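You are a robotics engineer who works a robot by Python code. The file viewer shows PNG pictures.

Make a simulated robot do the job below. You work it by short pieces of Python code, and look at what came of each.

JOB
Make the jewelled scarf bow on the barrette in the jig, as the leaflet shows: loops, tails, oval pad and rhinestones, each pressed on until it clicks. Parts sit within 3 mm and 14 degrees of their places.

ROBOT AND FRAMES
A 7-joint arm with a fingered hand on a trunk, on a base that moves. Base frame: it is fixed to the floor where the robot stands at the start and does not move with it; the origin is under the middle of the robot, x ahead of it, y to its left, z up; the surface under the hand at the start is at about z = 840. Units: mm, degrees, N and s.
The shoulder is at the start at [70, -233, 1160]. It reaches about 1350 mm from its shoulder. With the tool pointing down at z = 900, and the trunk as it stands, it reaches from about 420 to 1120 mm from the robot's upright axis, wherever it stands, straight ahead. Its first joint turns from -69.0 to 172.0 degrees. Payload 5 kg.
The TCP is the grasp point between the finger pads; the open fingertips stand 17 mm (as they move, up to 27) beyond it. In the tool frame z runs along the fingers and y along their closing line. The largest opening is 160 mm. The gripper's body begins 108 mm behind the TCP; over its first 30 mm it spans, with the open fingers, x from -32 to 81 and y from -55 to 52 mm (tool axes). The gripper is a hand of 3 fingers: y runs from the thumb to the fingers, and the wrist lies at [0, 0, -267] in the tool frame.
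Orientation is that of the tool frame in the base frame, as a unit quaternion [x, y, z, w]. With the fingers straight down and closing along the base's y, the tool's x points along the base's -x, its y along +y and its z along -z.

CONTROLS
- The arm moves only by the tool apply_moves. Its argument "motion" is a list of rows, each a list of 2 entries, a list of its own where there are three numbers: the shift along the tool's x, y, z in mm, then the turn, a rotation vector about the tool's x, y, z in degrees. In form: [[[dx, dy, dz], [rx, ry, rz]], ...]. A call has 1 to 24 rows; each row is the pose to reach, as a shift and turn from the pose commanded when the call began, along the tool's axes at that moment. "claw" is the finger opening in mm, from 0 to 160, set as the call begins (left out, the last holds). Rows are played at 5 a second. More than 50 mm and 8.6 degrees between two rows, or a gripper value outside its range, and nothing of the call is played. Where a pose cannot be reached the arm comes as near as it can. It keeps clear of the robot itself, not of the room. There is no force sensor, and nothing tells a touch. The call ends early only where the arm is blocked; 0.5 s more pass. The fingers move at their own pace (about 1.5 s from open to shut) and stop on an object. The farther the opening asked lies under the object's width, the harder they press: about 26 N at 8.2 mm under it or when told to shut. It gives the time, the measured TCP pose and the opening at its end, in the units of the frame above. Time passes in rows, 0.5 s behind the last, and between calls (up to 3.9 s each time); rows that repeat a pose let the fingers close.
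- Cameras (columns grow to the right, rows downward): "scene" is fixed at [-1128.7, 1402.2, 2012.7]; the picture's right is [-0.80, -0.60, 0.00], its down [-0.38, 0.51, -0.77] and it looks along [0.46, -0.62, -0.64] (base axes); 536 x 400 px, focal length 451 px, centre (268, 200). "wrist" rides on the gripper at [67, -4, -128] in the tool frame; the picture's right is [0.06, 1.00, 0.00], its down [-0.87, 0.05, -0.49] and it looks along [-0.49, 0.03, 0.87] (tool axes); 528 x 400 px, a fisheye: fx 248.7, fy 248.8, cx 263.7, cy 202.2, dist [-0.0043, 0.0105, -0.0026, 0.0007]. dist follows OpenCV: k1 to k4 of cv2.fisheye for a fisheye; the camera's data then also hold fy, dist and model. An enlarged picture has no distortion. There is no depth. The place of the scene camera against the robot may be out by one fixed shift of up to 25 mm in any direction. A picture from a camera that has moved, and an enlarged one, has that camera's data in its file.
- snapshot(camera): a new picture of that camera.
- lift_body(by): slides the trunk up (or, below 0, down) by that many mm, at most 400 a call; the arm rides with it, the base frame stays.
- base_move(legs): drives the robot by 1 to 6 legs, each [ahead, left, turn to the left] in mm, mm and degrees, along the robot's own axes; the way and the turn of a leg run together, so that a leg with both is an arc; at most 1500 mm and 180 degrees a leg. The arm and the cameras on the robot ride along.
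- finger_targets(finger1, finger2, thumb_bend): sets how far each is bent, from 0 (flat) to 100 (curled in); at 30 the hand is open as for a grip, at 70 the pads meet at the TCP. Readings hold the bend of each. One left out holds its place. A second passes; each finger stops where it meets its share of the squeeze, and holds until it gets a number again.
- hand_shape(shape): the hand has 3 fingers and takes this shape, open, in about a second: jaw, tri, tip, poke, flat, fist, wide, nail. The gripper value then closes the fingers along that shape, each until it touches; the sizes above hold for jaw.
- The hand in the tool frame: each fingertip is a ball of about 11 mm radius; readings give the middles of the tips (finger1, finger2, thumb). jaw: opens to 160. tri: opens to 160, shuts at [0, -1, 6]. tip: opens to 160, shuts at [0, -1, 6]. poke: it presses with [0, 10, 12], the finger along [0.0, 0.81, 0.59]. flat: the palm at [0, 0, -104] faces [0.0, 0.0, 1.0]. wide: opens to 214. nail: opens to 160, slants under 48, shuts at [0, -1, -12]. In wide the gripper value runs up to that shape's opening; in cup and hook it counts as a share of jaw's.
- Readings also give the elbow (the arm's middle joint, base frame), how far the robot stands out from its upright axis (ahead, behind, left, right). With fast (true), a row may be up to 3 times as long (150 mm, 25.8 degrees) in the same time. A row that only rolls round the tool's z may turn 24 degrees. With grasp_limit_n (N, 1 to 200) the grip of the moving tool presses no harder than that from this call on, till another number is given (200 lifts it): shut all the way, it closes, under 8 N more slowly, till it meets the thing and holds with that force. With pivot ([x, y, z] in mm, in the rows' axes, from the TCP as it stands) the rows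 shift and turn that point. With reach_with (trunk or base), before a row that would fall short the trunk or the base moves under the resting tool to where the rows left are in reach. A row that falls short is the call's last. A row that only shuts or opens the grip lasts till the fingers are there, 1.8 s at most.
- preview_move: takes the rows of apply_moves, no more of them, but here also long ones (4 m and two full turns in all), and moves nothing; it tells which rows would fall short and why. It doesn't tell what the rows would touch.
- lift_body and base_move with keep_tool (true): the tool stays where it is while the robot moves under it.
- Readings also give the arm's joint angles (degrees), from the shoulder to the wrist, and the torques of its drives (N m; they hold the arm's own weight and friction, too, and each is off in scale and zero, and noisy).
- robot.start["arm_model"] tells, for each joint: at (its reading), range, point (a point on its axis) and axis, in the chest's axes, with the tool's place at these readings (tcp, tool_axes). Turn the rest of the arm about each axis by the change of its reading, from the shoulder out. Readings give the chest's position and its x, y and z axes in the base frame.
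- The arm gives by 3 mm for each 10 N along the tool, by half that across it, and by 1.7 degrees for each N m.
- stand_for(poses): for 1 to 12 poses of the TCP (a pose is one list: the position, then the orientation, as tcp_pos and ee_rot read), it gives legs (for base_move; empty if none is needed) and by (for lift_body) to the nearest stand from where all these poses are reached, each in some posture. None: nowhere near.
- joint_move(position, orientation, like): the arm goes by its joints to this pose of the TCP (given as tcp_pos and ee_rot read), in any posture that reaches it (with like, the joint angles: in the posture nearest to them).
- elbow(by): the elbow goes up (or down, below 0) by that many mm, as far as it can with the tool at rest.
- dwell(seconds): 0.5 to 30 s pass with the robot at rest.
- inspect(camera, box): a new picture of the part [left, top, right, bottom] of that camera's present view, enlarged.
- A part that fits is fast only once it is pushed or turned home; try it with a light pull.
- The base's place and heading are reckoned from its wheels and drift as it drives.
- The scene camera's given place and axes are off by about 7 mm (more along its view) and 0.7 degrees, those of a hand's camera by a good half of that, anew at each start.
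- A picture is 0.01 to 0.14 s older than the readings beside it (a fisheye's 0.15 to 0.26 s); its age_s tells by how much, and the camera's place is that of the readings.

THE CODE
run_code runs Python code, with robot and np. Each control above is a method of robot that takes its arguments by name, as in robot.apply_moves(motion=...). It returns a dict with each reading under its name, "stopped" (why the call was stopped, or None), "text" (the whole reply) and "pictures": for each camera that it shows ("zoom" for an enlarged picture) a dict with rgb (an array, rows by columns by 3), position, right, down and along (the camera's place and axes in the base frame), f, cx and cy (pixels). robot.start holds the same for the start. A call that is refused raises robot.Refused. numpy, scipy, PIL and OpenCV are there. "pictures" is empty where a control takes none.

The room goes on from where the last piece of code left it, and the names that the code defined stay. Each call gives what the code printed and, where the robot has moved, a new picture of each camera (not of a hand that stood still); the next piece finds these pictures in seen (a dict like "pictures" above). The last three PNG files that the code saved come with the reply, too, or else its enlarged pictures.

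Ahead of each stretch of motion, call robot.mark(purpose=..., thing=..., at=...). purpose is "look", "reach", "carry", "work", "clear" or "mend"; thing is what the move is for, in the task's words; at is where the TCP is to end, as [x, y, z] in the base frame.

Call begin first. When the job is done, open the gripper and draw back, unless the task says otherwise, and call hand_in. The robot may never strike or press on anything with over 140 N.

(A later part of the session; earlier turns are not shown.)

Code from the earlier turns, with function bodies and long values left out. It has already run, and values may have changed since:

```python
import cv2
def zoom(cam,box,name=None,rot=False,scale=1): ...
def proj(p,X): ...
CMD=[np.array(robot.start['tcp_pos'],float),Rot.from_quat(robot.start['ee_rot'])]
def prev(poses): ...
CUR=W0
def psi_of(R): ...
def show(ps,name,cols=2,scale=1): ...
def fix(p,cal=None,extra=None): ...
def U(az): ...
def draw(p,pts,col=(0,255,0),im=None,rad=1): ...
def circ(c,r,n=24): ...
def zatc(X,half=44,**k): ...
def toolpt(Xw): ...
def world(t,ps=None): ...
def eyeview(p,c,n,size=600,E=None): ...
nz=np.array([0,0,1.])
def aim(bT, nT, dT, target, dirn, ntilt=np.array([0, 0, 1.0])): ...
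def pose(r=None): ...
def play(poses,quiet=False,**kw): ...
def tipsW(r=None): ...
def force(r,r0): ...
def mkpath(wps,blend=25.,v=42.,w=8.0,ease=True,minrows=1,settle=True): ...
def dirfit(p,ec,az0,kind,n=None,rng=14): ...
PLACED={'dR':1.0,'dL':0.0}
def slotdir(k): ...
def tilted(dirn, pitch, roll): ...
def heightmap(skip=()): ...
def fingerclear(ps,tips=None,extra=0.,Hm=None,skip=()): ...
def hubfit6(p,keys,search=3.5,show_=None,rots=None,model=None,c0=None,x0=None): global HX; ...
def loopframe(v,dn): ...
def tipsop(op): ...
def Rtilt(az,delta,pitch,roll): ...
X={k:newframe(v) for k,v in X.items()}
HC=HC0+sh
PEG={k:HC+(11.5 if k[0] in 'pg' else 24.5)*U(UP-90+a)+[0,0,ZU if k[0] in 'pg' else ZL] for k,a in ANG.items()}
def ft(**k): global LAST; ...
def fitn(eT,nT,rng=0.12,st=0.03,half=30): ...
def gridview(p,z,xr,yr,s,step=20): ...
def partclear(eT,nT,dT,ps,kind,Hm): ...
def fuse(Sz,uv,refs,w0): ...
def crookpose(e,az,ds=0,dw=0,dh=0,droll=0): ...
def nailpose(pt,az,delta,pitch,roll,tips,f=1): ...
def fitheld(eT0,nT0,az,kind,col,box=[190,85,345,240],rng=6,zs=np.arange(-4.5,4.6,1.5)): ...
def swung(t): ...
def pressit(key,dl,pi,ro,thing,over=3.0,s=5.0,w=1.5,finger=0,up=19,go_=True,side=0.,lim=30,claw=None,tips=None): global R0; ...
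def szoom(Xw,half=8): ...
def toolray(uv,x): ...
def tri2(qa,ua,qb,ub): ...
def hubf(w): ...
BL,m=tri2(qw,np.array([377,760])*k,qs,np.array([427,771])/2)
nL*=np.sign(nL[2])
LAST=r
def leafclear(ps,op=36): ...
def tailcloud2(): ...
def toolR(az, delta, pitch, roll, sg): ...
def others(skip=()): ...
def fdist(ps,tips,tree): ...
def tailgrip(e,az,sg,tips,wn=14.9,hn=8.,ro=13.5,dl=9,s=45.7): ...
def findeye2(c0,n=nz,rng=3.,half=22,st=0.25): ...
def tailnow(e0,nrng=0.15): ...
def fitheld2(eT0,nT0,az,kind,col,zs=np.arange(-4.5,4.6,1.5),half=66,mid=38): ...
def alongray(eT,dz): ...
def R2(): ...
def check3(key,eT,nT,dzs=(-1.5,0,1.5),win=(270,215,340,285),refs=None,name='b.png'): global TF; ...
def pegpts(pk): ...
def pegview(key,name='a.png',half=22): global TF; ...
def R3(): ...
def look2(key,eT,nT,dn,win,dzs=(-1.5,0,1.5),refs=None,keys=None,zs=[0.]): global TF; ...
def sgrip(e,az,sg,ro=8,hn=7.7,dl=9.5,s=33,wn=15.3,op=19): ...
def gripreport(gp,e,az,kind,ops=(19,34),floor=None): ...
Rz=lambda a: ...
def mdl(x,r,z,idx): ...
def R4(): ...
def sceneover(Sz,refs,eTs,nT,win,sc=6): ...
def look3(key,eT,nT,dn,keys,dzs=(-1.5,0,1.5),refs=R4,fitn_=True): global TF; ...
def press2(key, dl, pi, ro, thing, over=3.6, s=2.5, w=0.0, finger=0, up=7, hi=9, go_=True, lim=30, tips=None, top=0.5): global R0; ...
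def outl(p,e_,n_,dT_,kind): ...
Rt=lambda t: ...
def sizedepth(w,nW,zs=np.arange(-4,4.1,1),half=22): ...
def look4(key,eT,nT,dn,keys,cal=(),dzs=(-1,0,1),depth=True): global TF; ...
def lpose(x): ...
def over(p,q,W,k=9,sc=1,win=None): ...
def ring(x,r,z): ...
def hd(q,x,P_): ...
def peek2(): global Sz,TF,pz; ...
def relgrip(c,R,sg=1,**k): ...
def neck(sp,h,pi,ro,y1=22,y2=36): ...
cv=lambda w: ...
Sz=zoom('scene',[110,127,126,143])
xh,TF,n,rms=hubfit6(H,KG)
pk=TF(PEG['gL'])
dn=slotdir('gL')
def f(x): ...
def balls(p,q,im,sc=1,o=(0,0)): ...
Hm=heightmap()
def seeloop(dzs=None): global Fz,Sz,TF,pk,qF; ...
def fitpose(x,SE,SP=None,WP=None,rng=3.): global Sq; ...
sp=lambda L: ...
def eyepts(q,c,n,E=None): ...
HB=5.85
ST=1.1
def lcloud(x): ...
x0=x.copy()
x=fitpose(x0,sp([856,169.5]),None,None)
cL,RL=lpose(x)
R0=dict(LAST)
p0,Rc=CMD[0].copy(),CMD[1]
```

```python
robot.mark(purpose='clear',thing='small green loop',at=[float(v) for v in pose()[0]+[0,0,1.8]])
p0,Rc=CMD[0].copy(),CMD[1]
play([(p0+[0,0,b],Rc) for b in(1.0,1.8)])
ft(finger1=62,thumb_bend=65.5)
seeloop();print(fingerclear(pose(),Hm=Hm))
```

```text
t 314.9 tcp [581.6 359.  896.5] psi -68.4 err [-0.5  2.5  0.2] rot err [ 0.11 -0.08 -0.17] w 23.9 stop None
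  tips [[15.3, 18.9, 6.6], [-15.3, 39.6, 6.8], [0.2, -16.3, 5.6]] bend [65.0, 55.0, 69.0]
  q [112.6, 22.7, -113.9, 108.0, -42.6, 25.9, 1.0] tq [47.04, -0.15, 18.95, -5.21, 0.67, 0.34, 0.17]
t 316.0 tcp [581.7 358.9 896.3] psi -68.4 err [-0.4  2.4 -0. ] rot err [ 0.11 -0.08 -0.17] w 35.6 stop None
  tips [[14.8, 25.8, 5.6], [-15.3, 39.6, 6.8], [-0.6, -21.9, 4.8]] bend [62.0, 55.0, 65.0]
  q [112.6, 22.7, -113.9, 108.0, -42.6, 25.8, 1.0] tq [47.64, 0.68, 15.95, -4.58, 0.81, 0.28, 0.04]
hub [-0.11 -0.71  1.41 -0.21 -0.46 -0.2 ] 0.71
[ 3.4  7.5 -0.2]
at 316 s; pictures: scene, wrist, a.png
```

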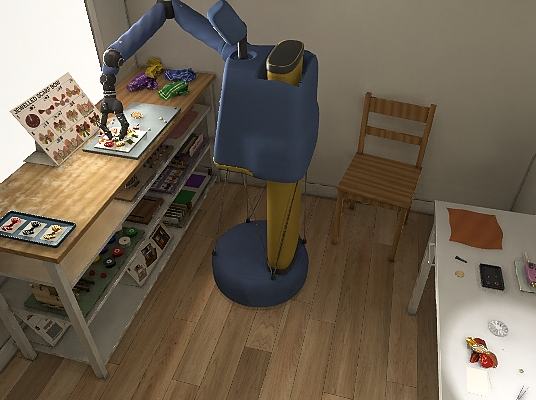

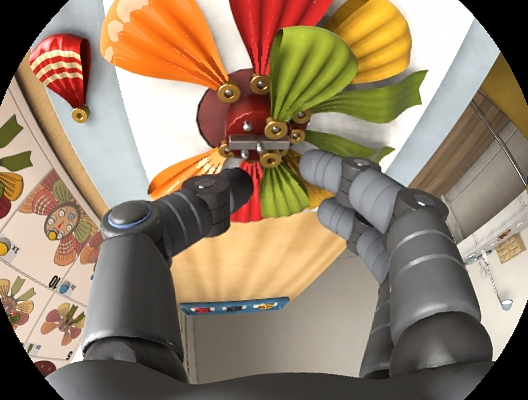

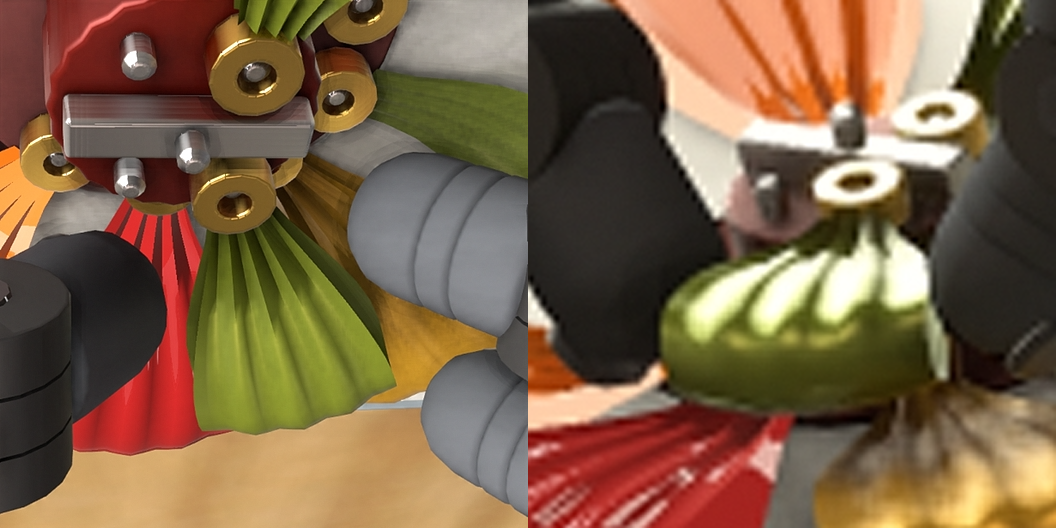

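```python
x0=x.copy();x0[:3]=[0,0,1.5];x0[4:]=0
x=fitpose(x0,sp([855.5,181.5]),None,None)
Rr=pose()[1]
for k in('gL','gR','oR'):
    c0,s_,_=findeye2(TF(PEG[k])+[0,0,ST],nz,rng=1.5);e_,n_,sc,iv=fitn(toolpt(c0),Rr.inv().apply(nz),rng=0.06,half=22);w=world(e_);o=fix(CUR)['position'];d=w-o
    t=((TF(PEG[k])-o)[:2]@d[:2])/(d[:2]@d[:2]);print(k,'top over the peg tip if on its axis',np.round(o+t*d-TF(PEG[k]),2),np.round(Rr.apply(n_),2))
pz=zatc(pk-4*U(dn),22);show([pz,cv2.resize(Sz['rgb'][160:230,190:300],None,fx=7,fy=7,interpolation=cv2.INTER_CUBIC)],'b.png')
```

```text
pose [ 0.5 -0.1  2.3  2.2  2.6 -1. ] 0.0 bottom [ 0.74 -0.24 -3.57] n eyelet [-0.05  0.02  1.  ] 16.0
gL top over the peg tip if on its axis [0.17 0.12 2.74] [ 0.04 -0.03  1.  ]
gR top over the peg tip if on its axis [-0.02 -0.02  1.03] [ 0.03 -0.01  1.  ]
oR top over the peg tip if on its axis [-0.   -0.    1.12] [ 0.02 -0.05  1.  ]
at 316 s; pictures: a.png, b.png
```

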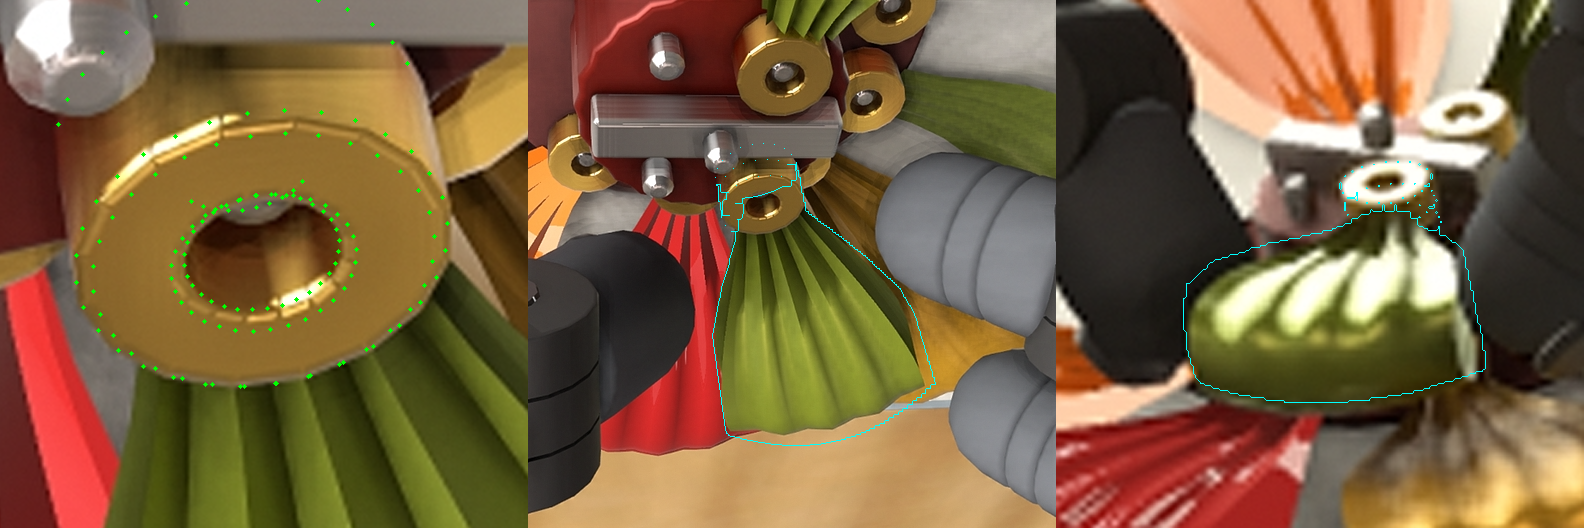

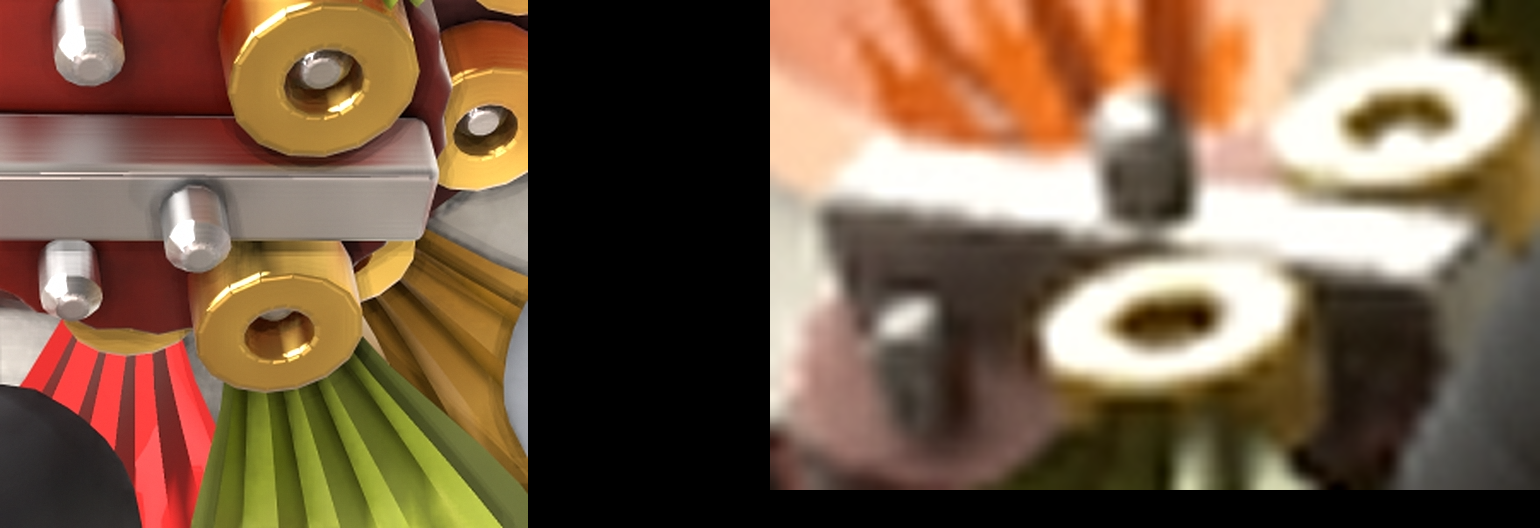

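```python
PLACED['gL']=1.5;Hm=heightmap();dn=slotdir('gL')+1.5
def nailpts(t,phi):
    a=np.array([0,-np.sin(phi),np.cos(phi)]);d=np.array([0,np.cos(phi),np.sin(phi)]);return np.array([np.array(t)+6.6*a+10.8*d+[xx,0,0] for xx in(-7,7)])
def Rpr(az,dl,pi,ro):
    # yaw first, then lean about the hand's own axes
    return Rtilt(az+dl,0,pi,ro)
tp_=[[15,39.6,6.5],[-15,39.6,6.8],[0,-15,5]]
for dl in(-20,-35,-50):
  for pi in(18,24):
    for ro in(8,12):
        R=Rpr(dn,dl,pi,ro);nl=R.apply(nailpts(tp_[0],np.radians(45))[1]);ps=(pk+1.5*U(dn)+[0,0,ST]-nl,R)
        print(dl,pi,ro,round(psi_of(R)),fingerclear(ps,tp_,Hm=Hm),leafclear(ps,58),np.round(ps[0],1))
show([zoom('scene',[112,118,136,142]),zoom('wrist',[280,130,420,270])],'a.png')
```

```text
-20 18 8 -68 [0.4 2.6 8.8] 73.8 [625.6 375.3 909.1]
-20 18 12 -69 [0.3 2.4 3.7] 66.4 [626.3 376.2 906.1]
-20 24 8 -69 [ 0.6  5.8 11.9] 73.8 [626.6 373.2 910.8]
-20 24 12 -69 [0.5 5.7 6.7] 66.7 [627.3 374.2 907.8]
-35 18 8 -83 [ 0.4  7.4 19.8] 76.4 [632.8 365.1 909.1]
-35 18 12 -84 [ 0.3  9.4 15.3] 68.8 [633.7 365.8 906.1]
-35 24 8 -84 [ 0.6 11.1 21.5] 78.0 [633.2 362.8 910.8]
-35 24 12 -84 [ 0.5 11.2 17.2] 70.5 [634.2 363.6 907.8]
-50 18 8 -98 [ 0.4 16.4 19.8] 86.1 [637.2 353.4 909.1]
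-50 18 12 -99 [ 0.3 18.4 15.3] 78.5 [638.2 353.8 906.1]
-50 24 8 -99 [ 0.6 19.4 21.5] 87.7 [636.9 351.  910.8]
-50 24 12 -99 [ 0.5 20.6 17.2] 81.6 [638.  351.5 907.8]
at 316 s; pictures: a.png
```

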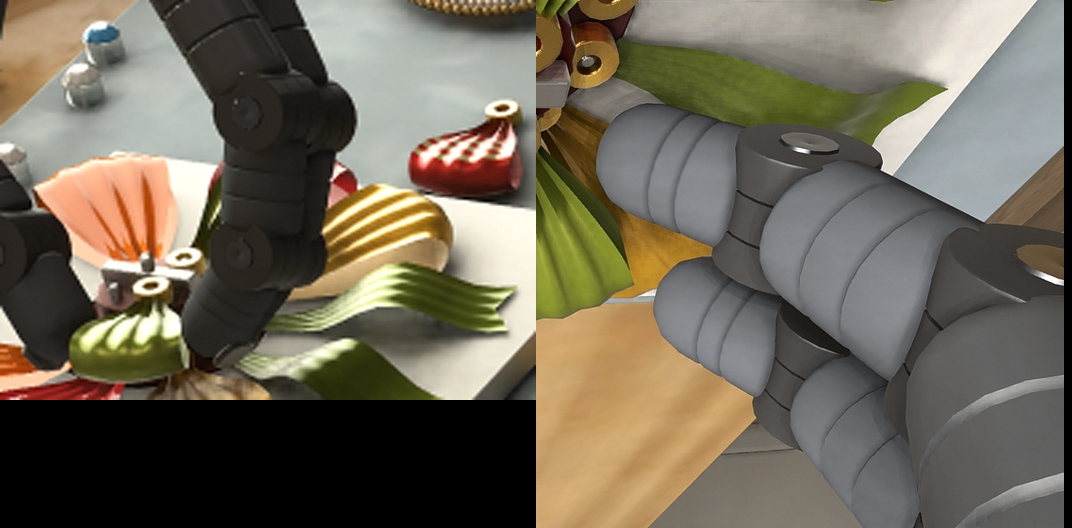

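```python
tp_=[[15,39.6,6.3],LAST['fingertips'][1],LAST['fingertips'][2]]
print('if opened here',fingerclear(pose(),tp_,Hm=Hm))
R=Rpr(dn,-30,22,11);nl=R.apply(nailpts(tp_[0],np.radians(45))[1]);ps=(pk+1.5*U(dn)+[0,0,ST]-nl,R);print(fingerclear(ps,tp_,Hm=Hm))
p0,Rc=pose();e_=p0-CMD[0];dR=Rc.inv()*CMD[1];cv=lambda w:[(a-e_,b*dR) for a,b in w]
rows=mkpath(cv([(p0+[0,0,26],Rc),(ps[0]+[0,0,17],R),(ps[0]+[0,0,6.5],R)]),v=14,w=6,blend=9);rows+=[(rows[-1][0]+[0,0,-0.01*i],rows[-1][1]) for i in(1,2)]
print(len(rows),[fingerclear((a+e_,b),tp_,Hm=Hm).tolist() for a,b in rows],min(leafclear(r,58) for r in rows));print(prev(rows)['text'])
```

```text
if opened here [-0.5  3.3 -0.1]
[ 0.6  7.1 16.7]
11 [[5.5, 9.1, 5.7], [18.4, 22.1, 18.6], [30.5, 22.0, 25.0], [20.1, 18.3, 24.4], [17.7, 19.2, 28.2], [17.2, 21.5, 33.2], [10.2, 16.7, 26.1], [7.3, 13.8, 23.2], [7.2, 13.7, 23.1], [7.2, 13.7, 23.1], [7.2, 13.7, 23.1]] 73.2
every row is in reach
fingertips at the last pose, as now bent (base frame): [[608.0, 348.0, 907.0], [590.0, 372.0, 921.0], [652.0, 374.0, 905.0]]
at 316 s; pictures: scene, wrist
```

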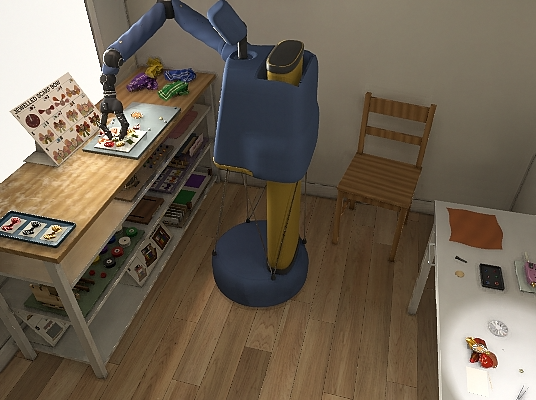

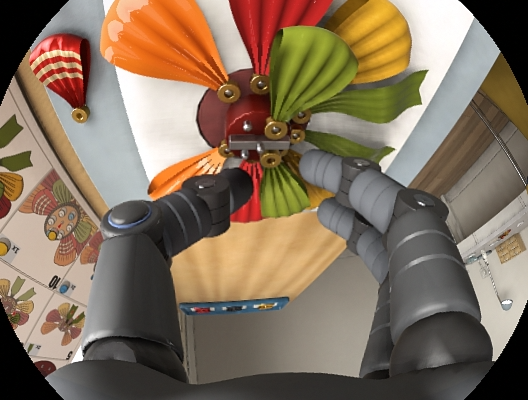

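```python
tp_=tipsop(57);print(fingerclear(ps,tp_,Hm=Hm),leafclear(ps,57))
robot.mark(purpose='work',thing='small green loop',at=[float(v) for v in ps[0]])
p1,R1=CMD[0].copy(),CMD[1]
play([(p1+[0,0,z],R1) for z in(4,13,22)],quiet=True)
rows=mkpath(cv([(ps[0]+[0,0,18],R),(ps[0]+[0,0,6.5],R)]),v=12,w=5,blend=9);rows+=[(rows[-1][0]+[0,0,-0.01*i],rows[-1][1]) for i in(1,2)]
cl=[fingerclear((a+e_,b),tp_,Hm=Hm).min() for a,b in rows];print(cl)
if min(cl)>5:
    play(rows,claw=57,grasp_limit_n=30)
    H=zatc(HC+[0,0,880],52);Sz=zoom('scene',[110,127,126,143]);show([H,cv2.resize(Sz['rgb'][100:320,130:350],None,fx=2.4,fy=2.4,interpolation=cv2.INTER_CUBIC),zoom('scene',[106,116,130,140])],'a.png',cols=3)
```

```text
[ 0.8  8.7 13. ] 70.2
[np.float64(14.9), np.float64(16.5), np.float64(15.5), np.float64(18.3), np.float64(17.1), np.float64(10.1), np.float64(7.6), np.float64(7.5), np.float64(7.5), np.float64(7.5)]
t 319.0 tcp [632.  367.  914.2] psi -78.7 err [-0.3  2.4  0.6] rot err [-0.17 -0.01 -0.43] w 56.5 stop None
  tips [[14.8, 39.2, 5.6], [-14.7, 39.6, 6.1], [0.6, -40.0, 5.4]] bend [56.0, 56.0, 56.0]
  q [114.1, 21.2, -114.0, 102.5, -46.7, 28.0, 7.6] tq [48.8, 0.71, 17.38, -6.4, 0.65, 0.38, 0.1]
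at 319 s; pictures: scene, wrist, a.png
```

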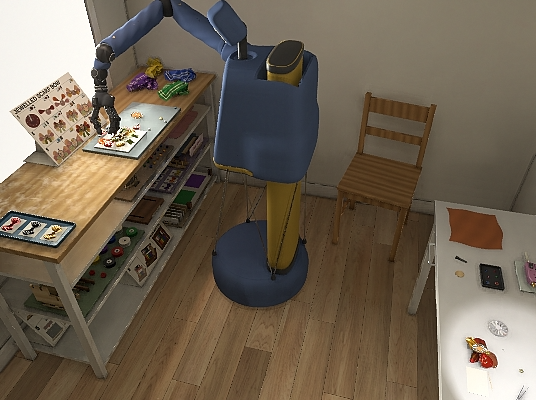

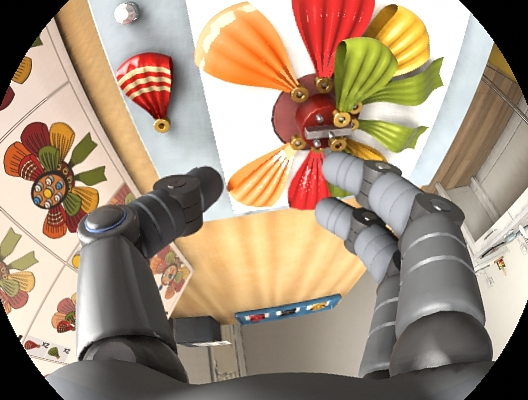

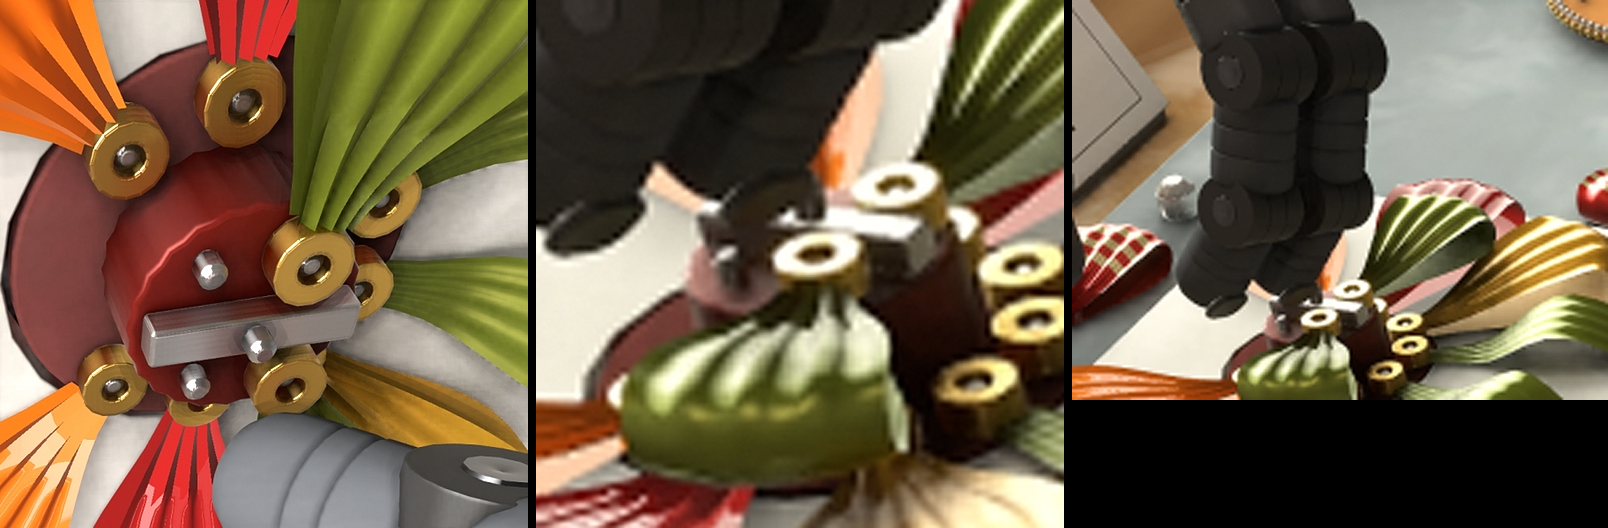

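```python
xh,TF,n,rms=hubfit6(H,['pR','pL','c','gR','oL','dR','oR']);print(np.round(xh,2),rms);pk=TF(PEG['gL'])
r0=[(TF(PEG['gR'])+[0,0,ST],(280.8,176.7))];off=np.mean([np.array(u_)-proj(Sz,X_)[0] for X_,u_ in r0],0);Sq=dict(Sz);Sq['cx']=Sz['cx']+off[0];Sq['cy']=Sz['cy']+off[1]
p_,R_=pose();tips=LAST['fingertips'];print([loopframe(t-pk,dn) for t in tipsW()],[loopframe(p_+R_.apply(v)-pk,dn) for v in nailpts(tips[0],np.radians(45))])
im=cv2.resize(Sz['rgb'][110:240,110:300],None,fx=6,fy=6,interpolation=cv2.INTER_CUBIC);im=(255*(im/255.)**0.6).astype(np.uint8);raw=im.copy()
balls(Sz,Sq,im,6,(110,110))
for f_ in(0,1):
    a,b=nailpts(tips[f_],np.radians(45));pts=p_+R_.apply(np.linspace(a,b,8))
    for u,v in (proj(Sq,pts)-[110,110])*6:cv2.circle(im,(int(u),int(v)),3,(0,255,0),-1)
for u,v in (proj(Sq,np.r_[circ(pk+[0,0,2.5],5.3,32),[TF(PEG['c'])],[TF(PEG['pL'])]])-[110,110])*6:cv2.circle(im,(int(u),int(v)),2,(0,128,255),-1)
show([raw,im],'a.png',cols=1);Fz=zatc(tipsW()[0],44);show([balls(Fz,fix(Fz),draw(Fz,np.r_[circ(pk+[0,0,2.5],5.3,32)]))],'b.png',cols=1)
```

```text
[-0.63  0.02  0.06 -0.16  0.52  0.03] 0.6301001803949579
[array([-0.41, -6.14, 21.01]), array([ 23.28, -20.33,  31.4 ]), array([-25.75, -82.03,  12.41])] [array([11.46, -7.36, 12.84]), array([ 0.4 , -0.47,  7.73])]
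at 319 s; pictures: a.png, b.png
```

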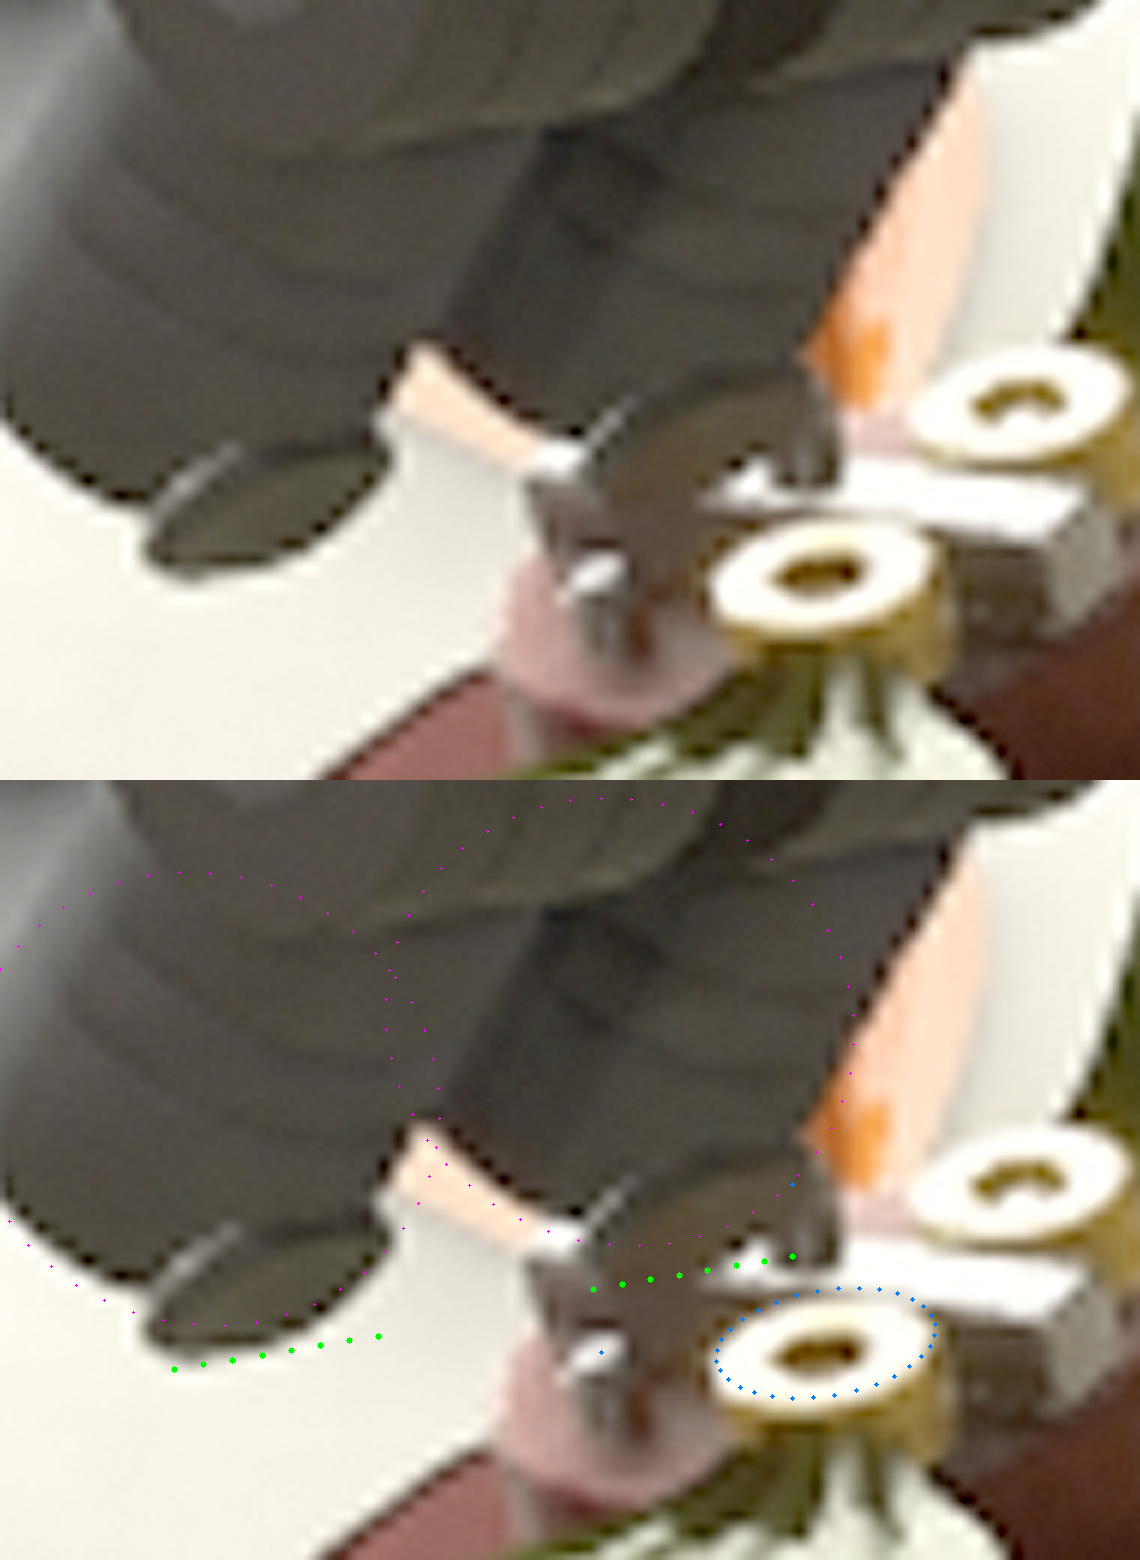

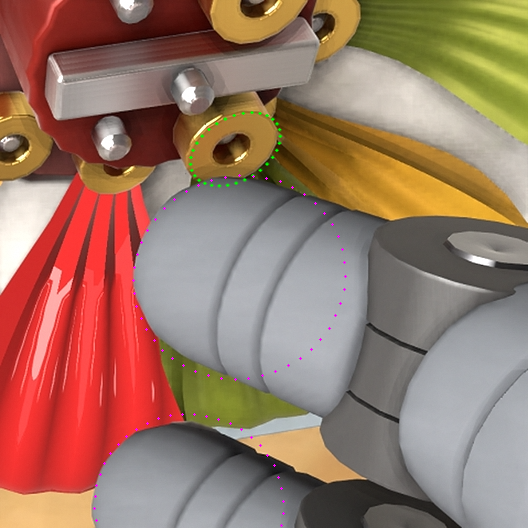

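```python
def ballover(key,f_=0,h=13.9,s=0.7,w=0.):
    return TF(PEG[key])+s*U(dn)+w*U(dn+90)+[0,0,h]-tipsW()[f_]
def seeball(key,f_=0,keys=None,top=2.5):
    global TF,Sq,Sz,pk
    H=zatc(HC+[0,0,880],52);xh,TF,n,rms=hubfit6(H,keys);pk=TF(PEG[key]);print('hub',np.round(xh,2),round(rms,2),'ball',loopframe(tipsW()[f_]-pk,dn))
    Sz=zoom('scene',[110,127,126,143]);off=np.array((280.8,176.7))-proj(Sz,TF(PEG['gR'])+[0,0,ST])[0];Sq=dict(Sz);Sq['cx']=Sz['cx']+off[0];Sq['cy']=Sz['cy']+off[1]
    im=cv2.resize(Sz['rgb'][120:252,170:302],None,fx=4,fy=4,interpolation=cv2.INTER_CUBIC);im=(255*(im/255.)**0.7).astype(np.uint8);balls(Sz,Sq,im,4,(170,120))
    Fz=zatc(tipsW()[f_]*.5+pk*.5,40);show([im,balls(Fz,fix(Fz),draw(Fz,circ(pk+[0,0,top],5.3,32)))],'a.png')
dv=ballover('gL');print(np.round(dv,2),fingerclear((pose()[0]+dv-[0,0,3],pose()[1]),Hm=Hm));p0,Rc=CMD[0].copy(),CMD[1]
play([(p0+np.r_[dv[:2]*a,dv[2]*b],Rc) for a,b in((0.4,0.1),(0.85,0.35),(1,0.7),(1,0.95),(1,1),(1,1.001),(1,1.002))])
KB=['pR','pL','c','gR','oL','dR','oR'];seeball('gL',keys=KB)
```

```text
[-5.25 -3.38 -7.11] [-5.4  0.1  7.2]
t 320.6 tcp [626.7 364.5 906.2] psi -78.7 err [-0.3  3.3 -0.2] rot err [-0.17 -0.01 -0.43] w 56.9 stop None
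  tips [[15.0, 38.7, 5.6], [-14.7, 39.6, 6.1], [0.6, -40.0, 5.4]] bend [56.0, 56.0, 56.0]
  q [113.6, 21.4, -113.9, 103.4, -46.6, 27.0, 7.9] tq [48.21, 1.08, 16.69, -4.49, 0.6, 0.27, 0.22]
hub [-1.29 -0.71  1.28  0.08  0.38 -0.13] 0.84 ball [ 1.09 -0.83 13.93]
at 321 s; pictures: scene, wrist, a.png
```

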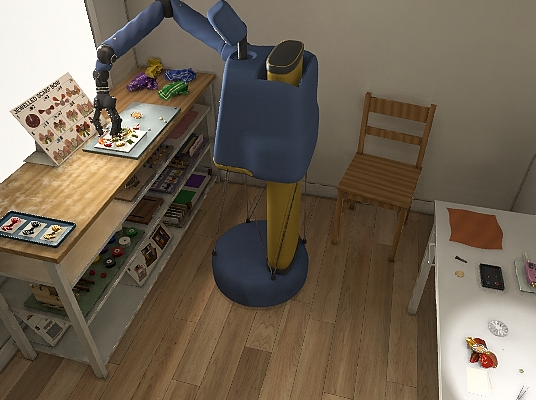

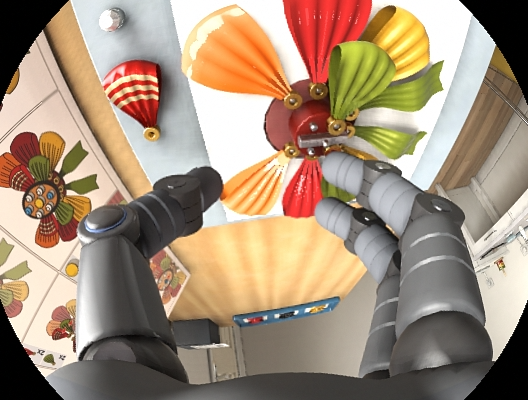

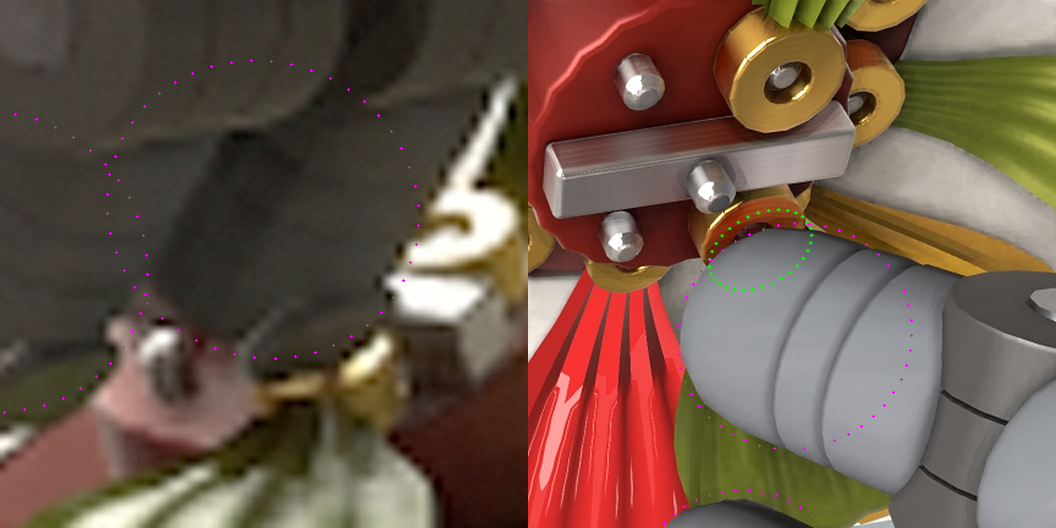

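```python
R0=dict(LAST);p0,Rc=CMD[0].copy(),CMD[1];dv=0.7*U(dn+90)-0.2*U(dn)+[0,0,-3.0]
play([(p0+np.r_[dv[:2]*a,dv[2]*b],Rc) for a,b in((1,0.15),(1,0.45),(1,0.75),(1,1),(1,1.001),(1,1.002))]);print(force(LAST,R0))
seeball('gL',keys=KB,top=ST)
```

```text
t 322.3 tcp [627.4 363.5 905.9] psi -79.2 err [0.8 2.9 2.5] rot err [-0.07 -0.2  -0.04] w 57.1 stop None
  tips [[15.0, 38.7, 5.6], [-14.7, 39.6, 6.1], [0.6, -40.0, 5.4]] bend [56.0, 56.0, 56.0]
  q [113.4, 21.5, -113.9, 103.2, -46.6, 27.2, 8.0] tq [46.1, 0.67, 13.3, -2.1, -0.53, 0.61, -0.02]
[1.9 2.2 3.5]
hub [-0.74 -2.4   1.24  0.12 -0.2  -0.11] 0.45 ball [ 0.38 -1.39 13.47]
at 322 s; pictures: scene, wrist, a.png
```

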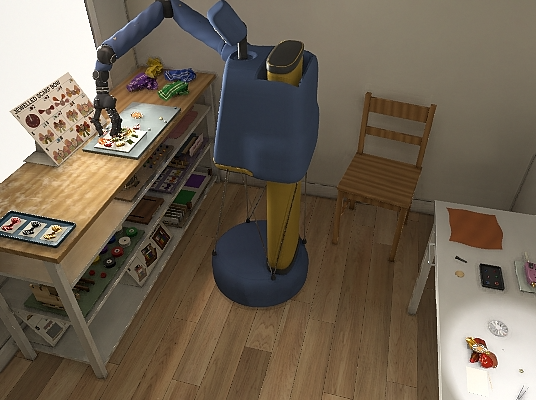

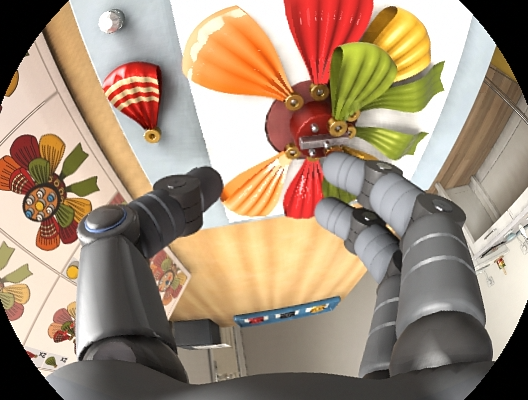

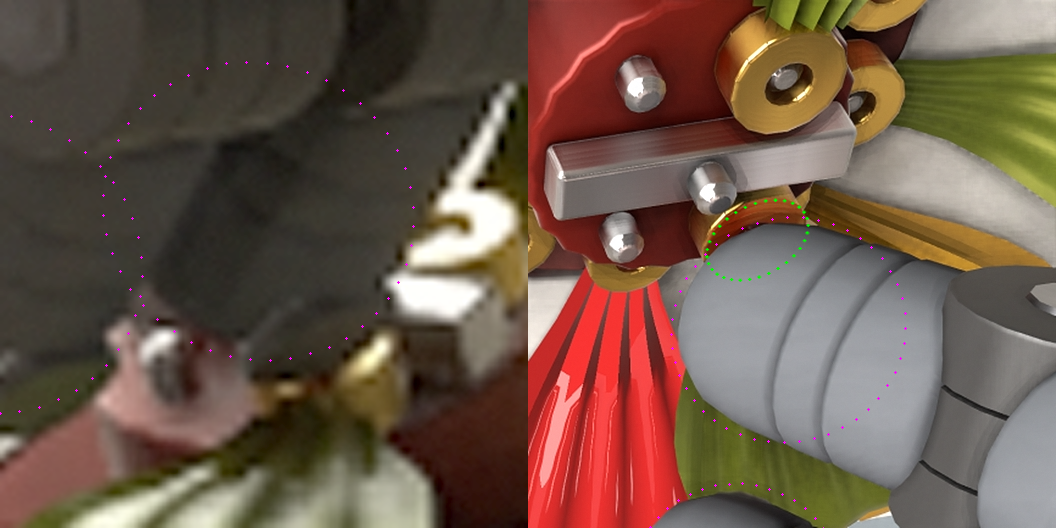

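```python
p0,Rc=CMD[0].copy(),CMD[1];dv=0.4*U(dn+90)+[0,0,-2.3]
play([(p0+dv*a,Rc) for a in(0.4,0.75,1,1.001,1.002)]);print(force(LAST,R0))
seeball('gL',keys=KB,top=ST)
```

```text
t 323.4 tcp [627.2 363.3 905.9] psi -79.3 err [0.9 3.  4.8] rot err [-0.56 -0.09  0.06] w 56.5 stop None
  tips [[15.0, 38.7, 5.6], [-14.7, 39.6, 6.1], [0.6, -40.0, 5.4]] bend [56.0, 56.0, 56.0]
  q [113.3, 21.5, -113.8, 103.1, -46.7, 27.5, 7.9] tq [40.46, -0.2, 11.14, -1.71, -0.94, 0.89, -0.29]
[3.1 0.9 9.9]
hub [-1.25 -1.74  0.92 -0.06  0.72 -0.04] 0.49 ball [ 0.85 -0.67 13.35]
at 323 s; pictures: scene, wrist, a.png
```

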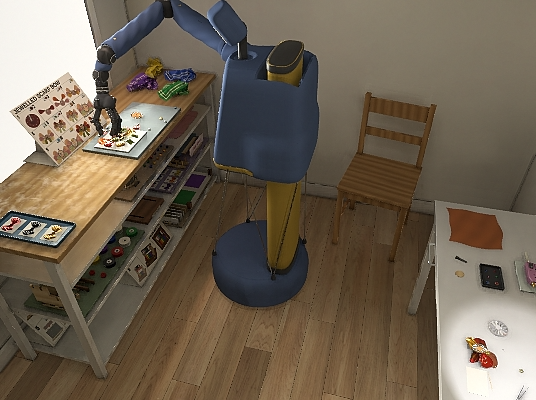

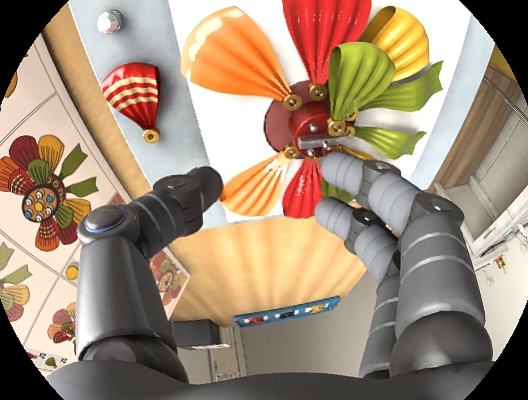

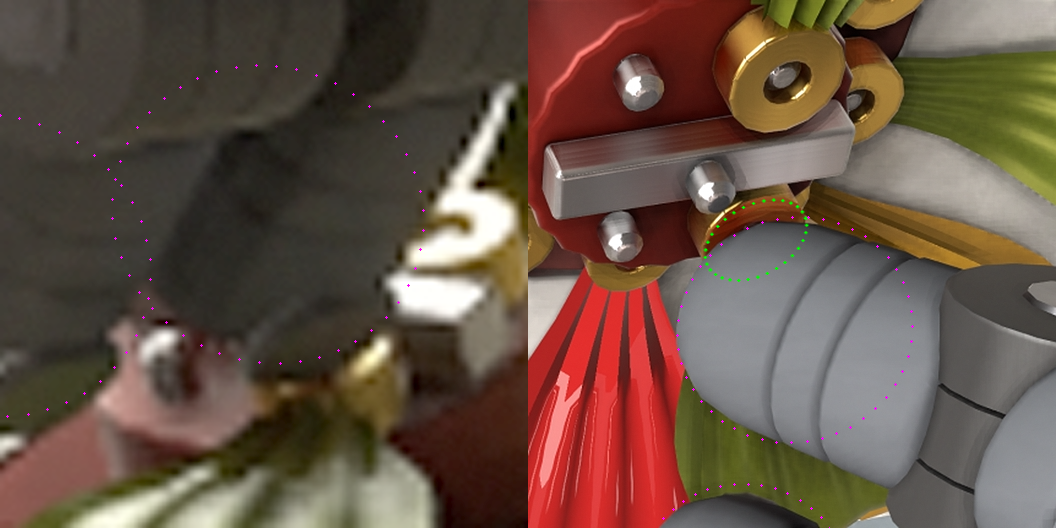

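```python
p0,Rc=CMD[0].copy(),CMD[1]
robot.mark(purpose='clear',thing='small green loop',at=[float(v) for v in p0+[0,0,32]])
play([(p0+[0,0,7],Rc),(p0+[0,0,20],Rc),(p0+[0,0,32],Rc),(p0+[0,0,32.01],Rc),(p0+[0,0,32.02],Rc)])
def seatcheck(ks,keys):
    global TF
    H=zatc(HC+[0,0,880],52);xh,TF,n,rms=hubfit6(H,keys);Rr=pose()[1];print('hub',np.round(xh,2),round(rms,2))
    for k in ks:
        c0,s_,_=findeye2(TF(PEG[k])+[0,0,ST],nz,rng=1.5);e_,n_,sc,iv=fitn(toolpt(c0),Rr.inv().apply(nz),rng=0.06,half=22);w=world(e_);o=fix(CUR)['position'];d=w-o
        t=((TF(PEG[k])-o)[:2]@d[:2])/(d[:2]@d[:2]);print(k,'top over the peg tip',np.round(o+t*d-TF(PEG[k]),2),np.round(Rr.apply(n_),2),'view %.0f'%np.degrees(np.arctan2(np.hypot(*d[:2]),-d[2])),round(sc,1))
    Sz=zoom('scene',[110,127,126,143]);show([cv2.resize(Sz['rgb'][140:272,170:346],None,fx=4,fy=4,interpolation=cv2.INTER_CUBIC),zatc(TF(PEG['c'])-[0,0,5],26)],'a.png')
seatcheck(['gL','gR','oR'],KB)
```

```text
t 324.5 tcp [627.4 364.  934.5] psi -78.8 err [1.1 3.7 1.3] rot err [-0.06 -0.07 -0.36] w 57.5 stop None
  tips [[15.4, 40.3, 6.4], [-14.7, 39.6, 6.1], [0.6, -40.0, 5.4]] bend [56.0, 56.0, 56.0]
  q [115.6, 21.7, -113.3, 103.4, -47.2, 29.0, 8.6] tq [49.19, 0.78, 17.69, -5.18, 0.69, 0.34, 0.04]
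hub [-1.33 -1.75  1.56  0.06  0.36 -0.19] 0.21
gL top over the peg tip [-0.01 -0.01  0.79] [ 0.01 -0.03  1.  ] view 40 17.0
gR top over the peg tip [-0.03 -0.04  0.8 ] [-0.02 -0.03  1.  ] view 36 17.4
oR top over the peg tip [0.1  0.1  0.88] [ 0.04 -0.04  1.  ] view 28 17.9
at 325 s; pictures: scene, wrist, a.png
```

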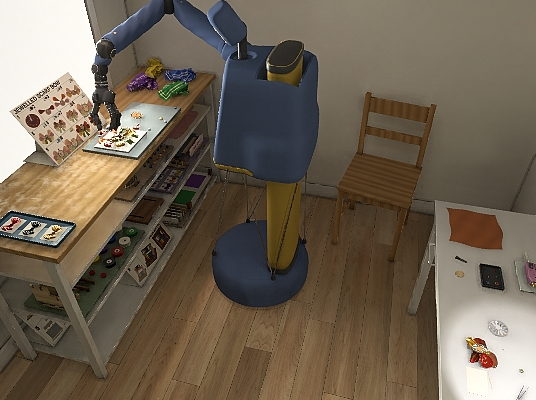

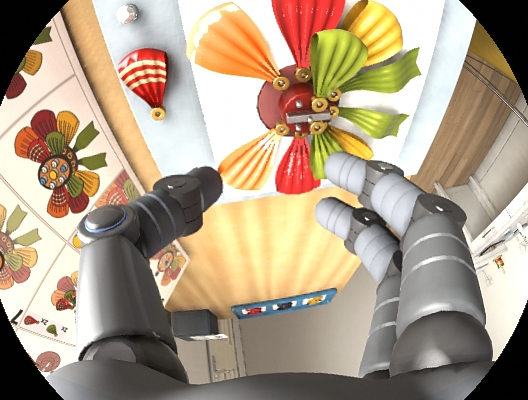

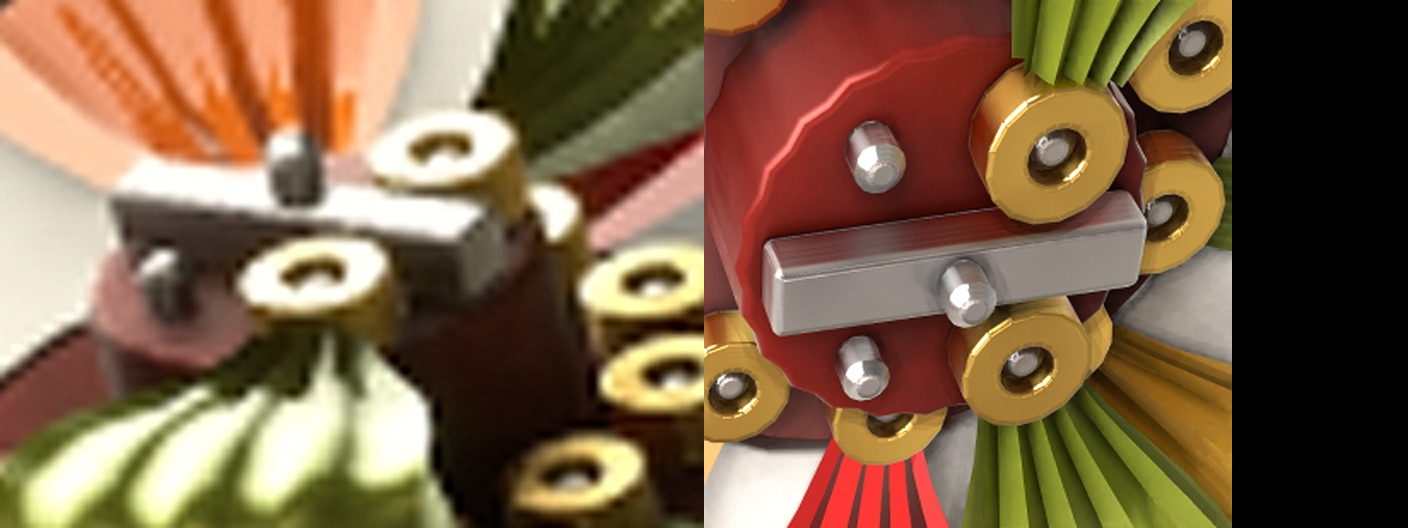

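```python
e,s_,p_=findeye2(X['eP2'],rng=4);Fz=zatc(e+24*U(-70),50);az,im=dirfit(Fz,e,-70,'S');print(e,s_,az,hubf(e))
gp=sgrip(e,az,-1,ro=11,hn=8.8,dl=7,wn=16.5);gripreport(gp,e,az,'S',(16,29));print(psi_of(gp[1]),leafclear(gp,29))
Ri=gp[1].inv();eT0=Ri.apply(e-gp[0]);nT0=Ri.apply(nz);dT0=Ri.apply(U(az));Hm=heightmap()
dn=slotdir('pR');tp_=[[15,17,6],[-15,14,6.5],[0,-23,5]]
for pi in(3,6):
  for ro in(0,-4):
    tp=aim(eT0-HB*nT0,nT0,dT0,PEG['pR']-[0,0,3.3],dn,tilted(dn,pi,ro));print(pi,ro,fingerclear(tp,tp_,Hm=Hm),fingerclear(tp,tp_,Hm=Hm,extra=5),partclear(eT0,nT0,dT0,tp,'S',Hm),leafclear(tp))
show([eyeview(p_,e,nz,528),im],'a.png')
```

```text
[699.32747737 367.25448048 863.1391957 ] 18.20405 -69.75 [  7.5 102.7 863.1]
op 16
    ([48.2, -13.0, 21.0], 'ball', -2.1, 'nail', np.float64(0.6), 'floor', np.float64(8.6))
    ([18.5, -9.4, 20.2], 'ball', 0.5, 'nail', np.float64(1.2), 'floor', np.float64(7.9))
    ([38.1, 27.0, 14.2], 'ball', -1.2, 'nail', np.float64(16.9), 'floor', np.float64(3.8))
op 29
    ([47.5, -19.3, 22.2], 'ball', 1.0, 'nail', np.float64(5.7), 'floor', np.float64(9.3))
    ([17.7, -15.7, 21.5], 'ball', 2.7, 'nail', np.float64(7.2), 'floor', np.float64(9.2))
    ([38.9, 33.4, 13.0], 'ball', 5.0, 'nail', np.float64(23.3), 'floor', np.float64(9.6))
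-76.62263169731584 7.5
3 0 [13.7  8.9  4.1] [7.1 3.2 6.5] 7.0 93.2
3 -4 [14.9 11.1  1.6] [9.2 5.6 4.1] 6.1 86.8
6 0 [15.   8.9  6.6] [7.1 4.4 8.6] 9.3 95.2
6 -4 [18.1 12.6  4. ] [11.1  6.5  6.3] 8.2 88.7
at 325 s; pictures: a.png
```

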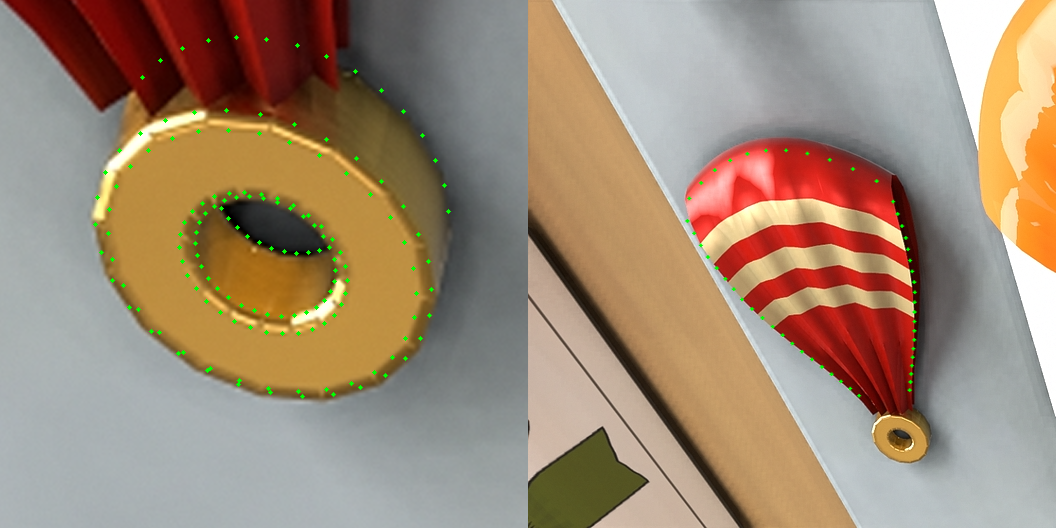

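```python
tree=others()
def knuck(ps,tips):
    # DIP and PIP knuckles and the middle link, as balls
    out=[]
    for t,sd in zip(tips,(1,1,-1)):
        t=np.array(t,float)
        if sd>0:dip=t+[0,20,-19];pip=np.array([t[0],0.55*t[1]+44,-53])
        else:dip=t+[0,-17,-26];pip=np.array([t[0],0.55*t[1]-47,-53])
        P_=ps[0]+ps[1].apply(np.linspace(dip,pip,5));out.append(round((tree.query(P_)[0]-(12.5 if sd>0 else 14)).min(),1))
    return out
def leafparts(ps,op):
    pts=[([0,-(op/2+45),-52],14),([0,-(op/2+12),5],12),([15,op/2+41,-52],12),([-15,op/2+41,-52],12),([20,-45,-125],25),([-20,-45,-125],25),([20,45,-125],25),([-20,45,-125],25),([67,-4,-135],18),([0,0,-267],50)]
    return [round((ps[0]+ps[1].apply(c)-BL)@nL-r) for c,r in pts]
for ro,hn in((11,8.8),(8,8.3),(14,9)):
    gp=sgrip(e,az,-1,ro=ro,hn=hn,dl=7,wn=16.5)
    for op in(16,28):print(ro,op,fingerclear(gp,tipsop(op),Hm=Hm),fdist(gp,tipsop(op),tree),knuck(gp,tipsop(op)),leafparts(gp,op))
print([hubf(gp[0]+gp[1].apply(t)) for t in tipsop(28)])
Wt=zoom('wrist',[110,0,290,150]);show([gridview(fix(Wt),880,(620,760),(280,400),5)],'a.png',cols=1)
```

```text
11 16 [ -1.4  -2.1 -10.4] [ 3.7 18.3 48.6] [np.float64(6.6), np.float64(18.7), np.float64(69.1)] [14, 27, 112, 108, 38, 32, 121, 116, 93, 101]
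11 28 [ -1.9  -0.9 -11.5] [ 0.1 16.2 54.4] [np.float64(5.8), np.float64(17.5), np.float64(74.6)] [8, 21, 118, 114, 38, 32, 121, 116, 93, 101]
8 16 [-1.8 -2.3 -8.2] [ 2.  17.3 48.2] [np.float64(4.7), np.float64(17.4), np.float64(68.2)] [18, 28, 115, 111, 46, 40, 128, 122, 100, 115]
8 28 [-4.6 -1.5 -9. ] [ 0.2 15.  54.1] [np.float64(4.0), np.float64(16.0), np.float64(73.7)] [13, 22, 120, 116, 46, 40, 128, 122, 100, 115]
14 16 [ -1.2  -2.1 -12.9] [ 5.1 19.4 49. ] [np.float64(8.1), np.float64(20.0), np.float64(69.9)] [9, 25, 109, 105, 30, 24, 115, 109, 85, 86]
14 28 [ -0.5  -0.6 -14.3] [ 1.2 17.2 54.8] [np.float64(7.3), np.float64(18.8), np.float64(75.3)] [3, 20, 115, 111, 30, 24, 115, 109, 85, 86]
[array([ 54.5,  83.3, 879.5]), array([ 24.9,  87.6, 878.6]), array([ 47.2, 134.6, 867.8])]
at 325 s; pictures: a.png
```

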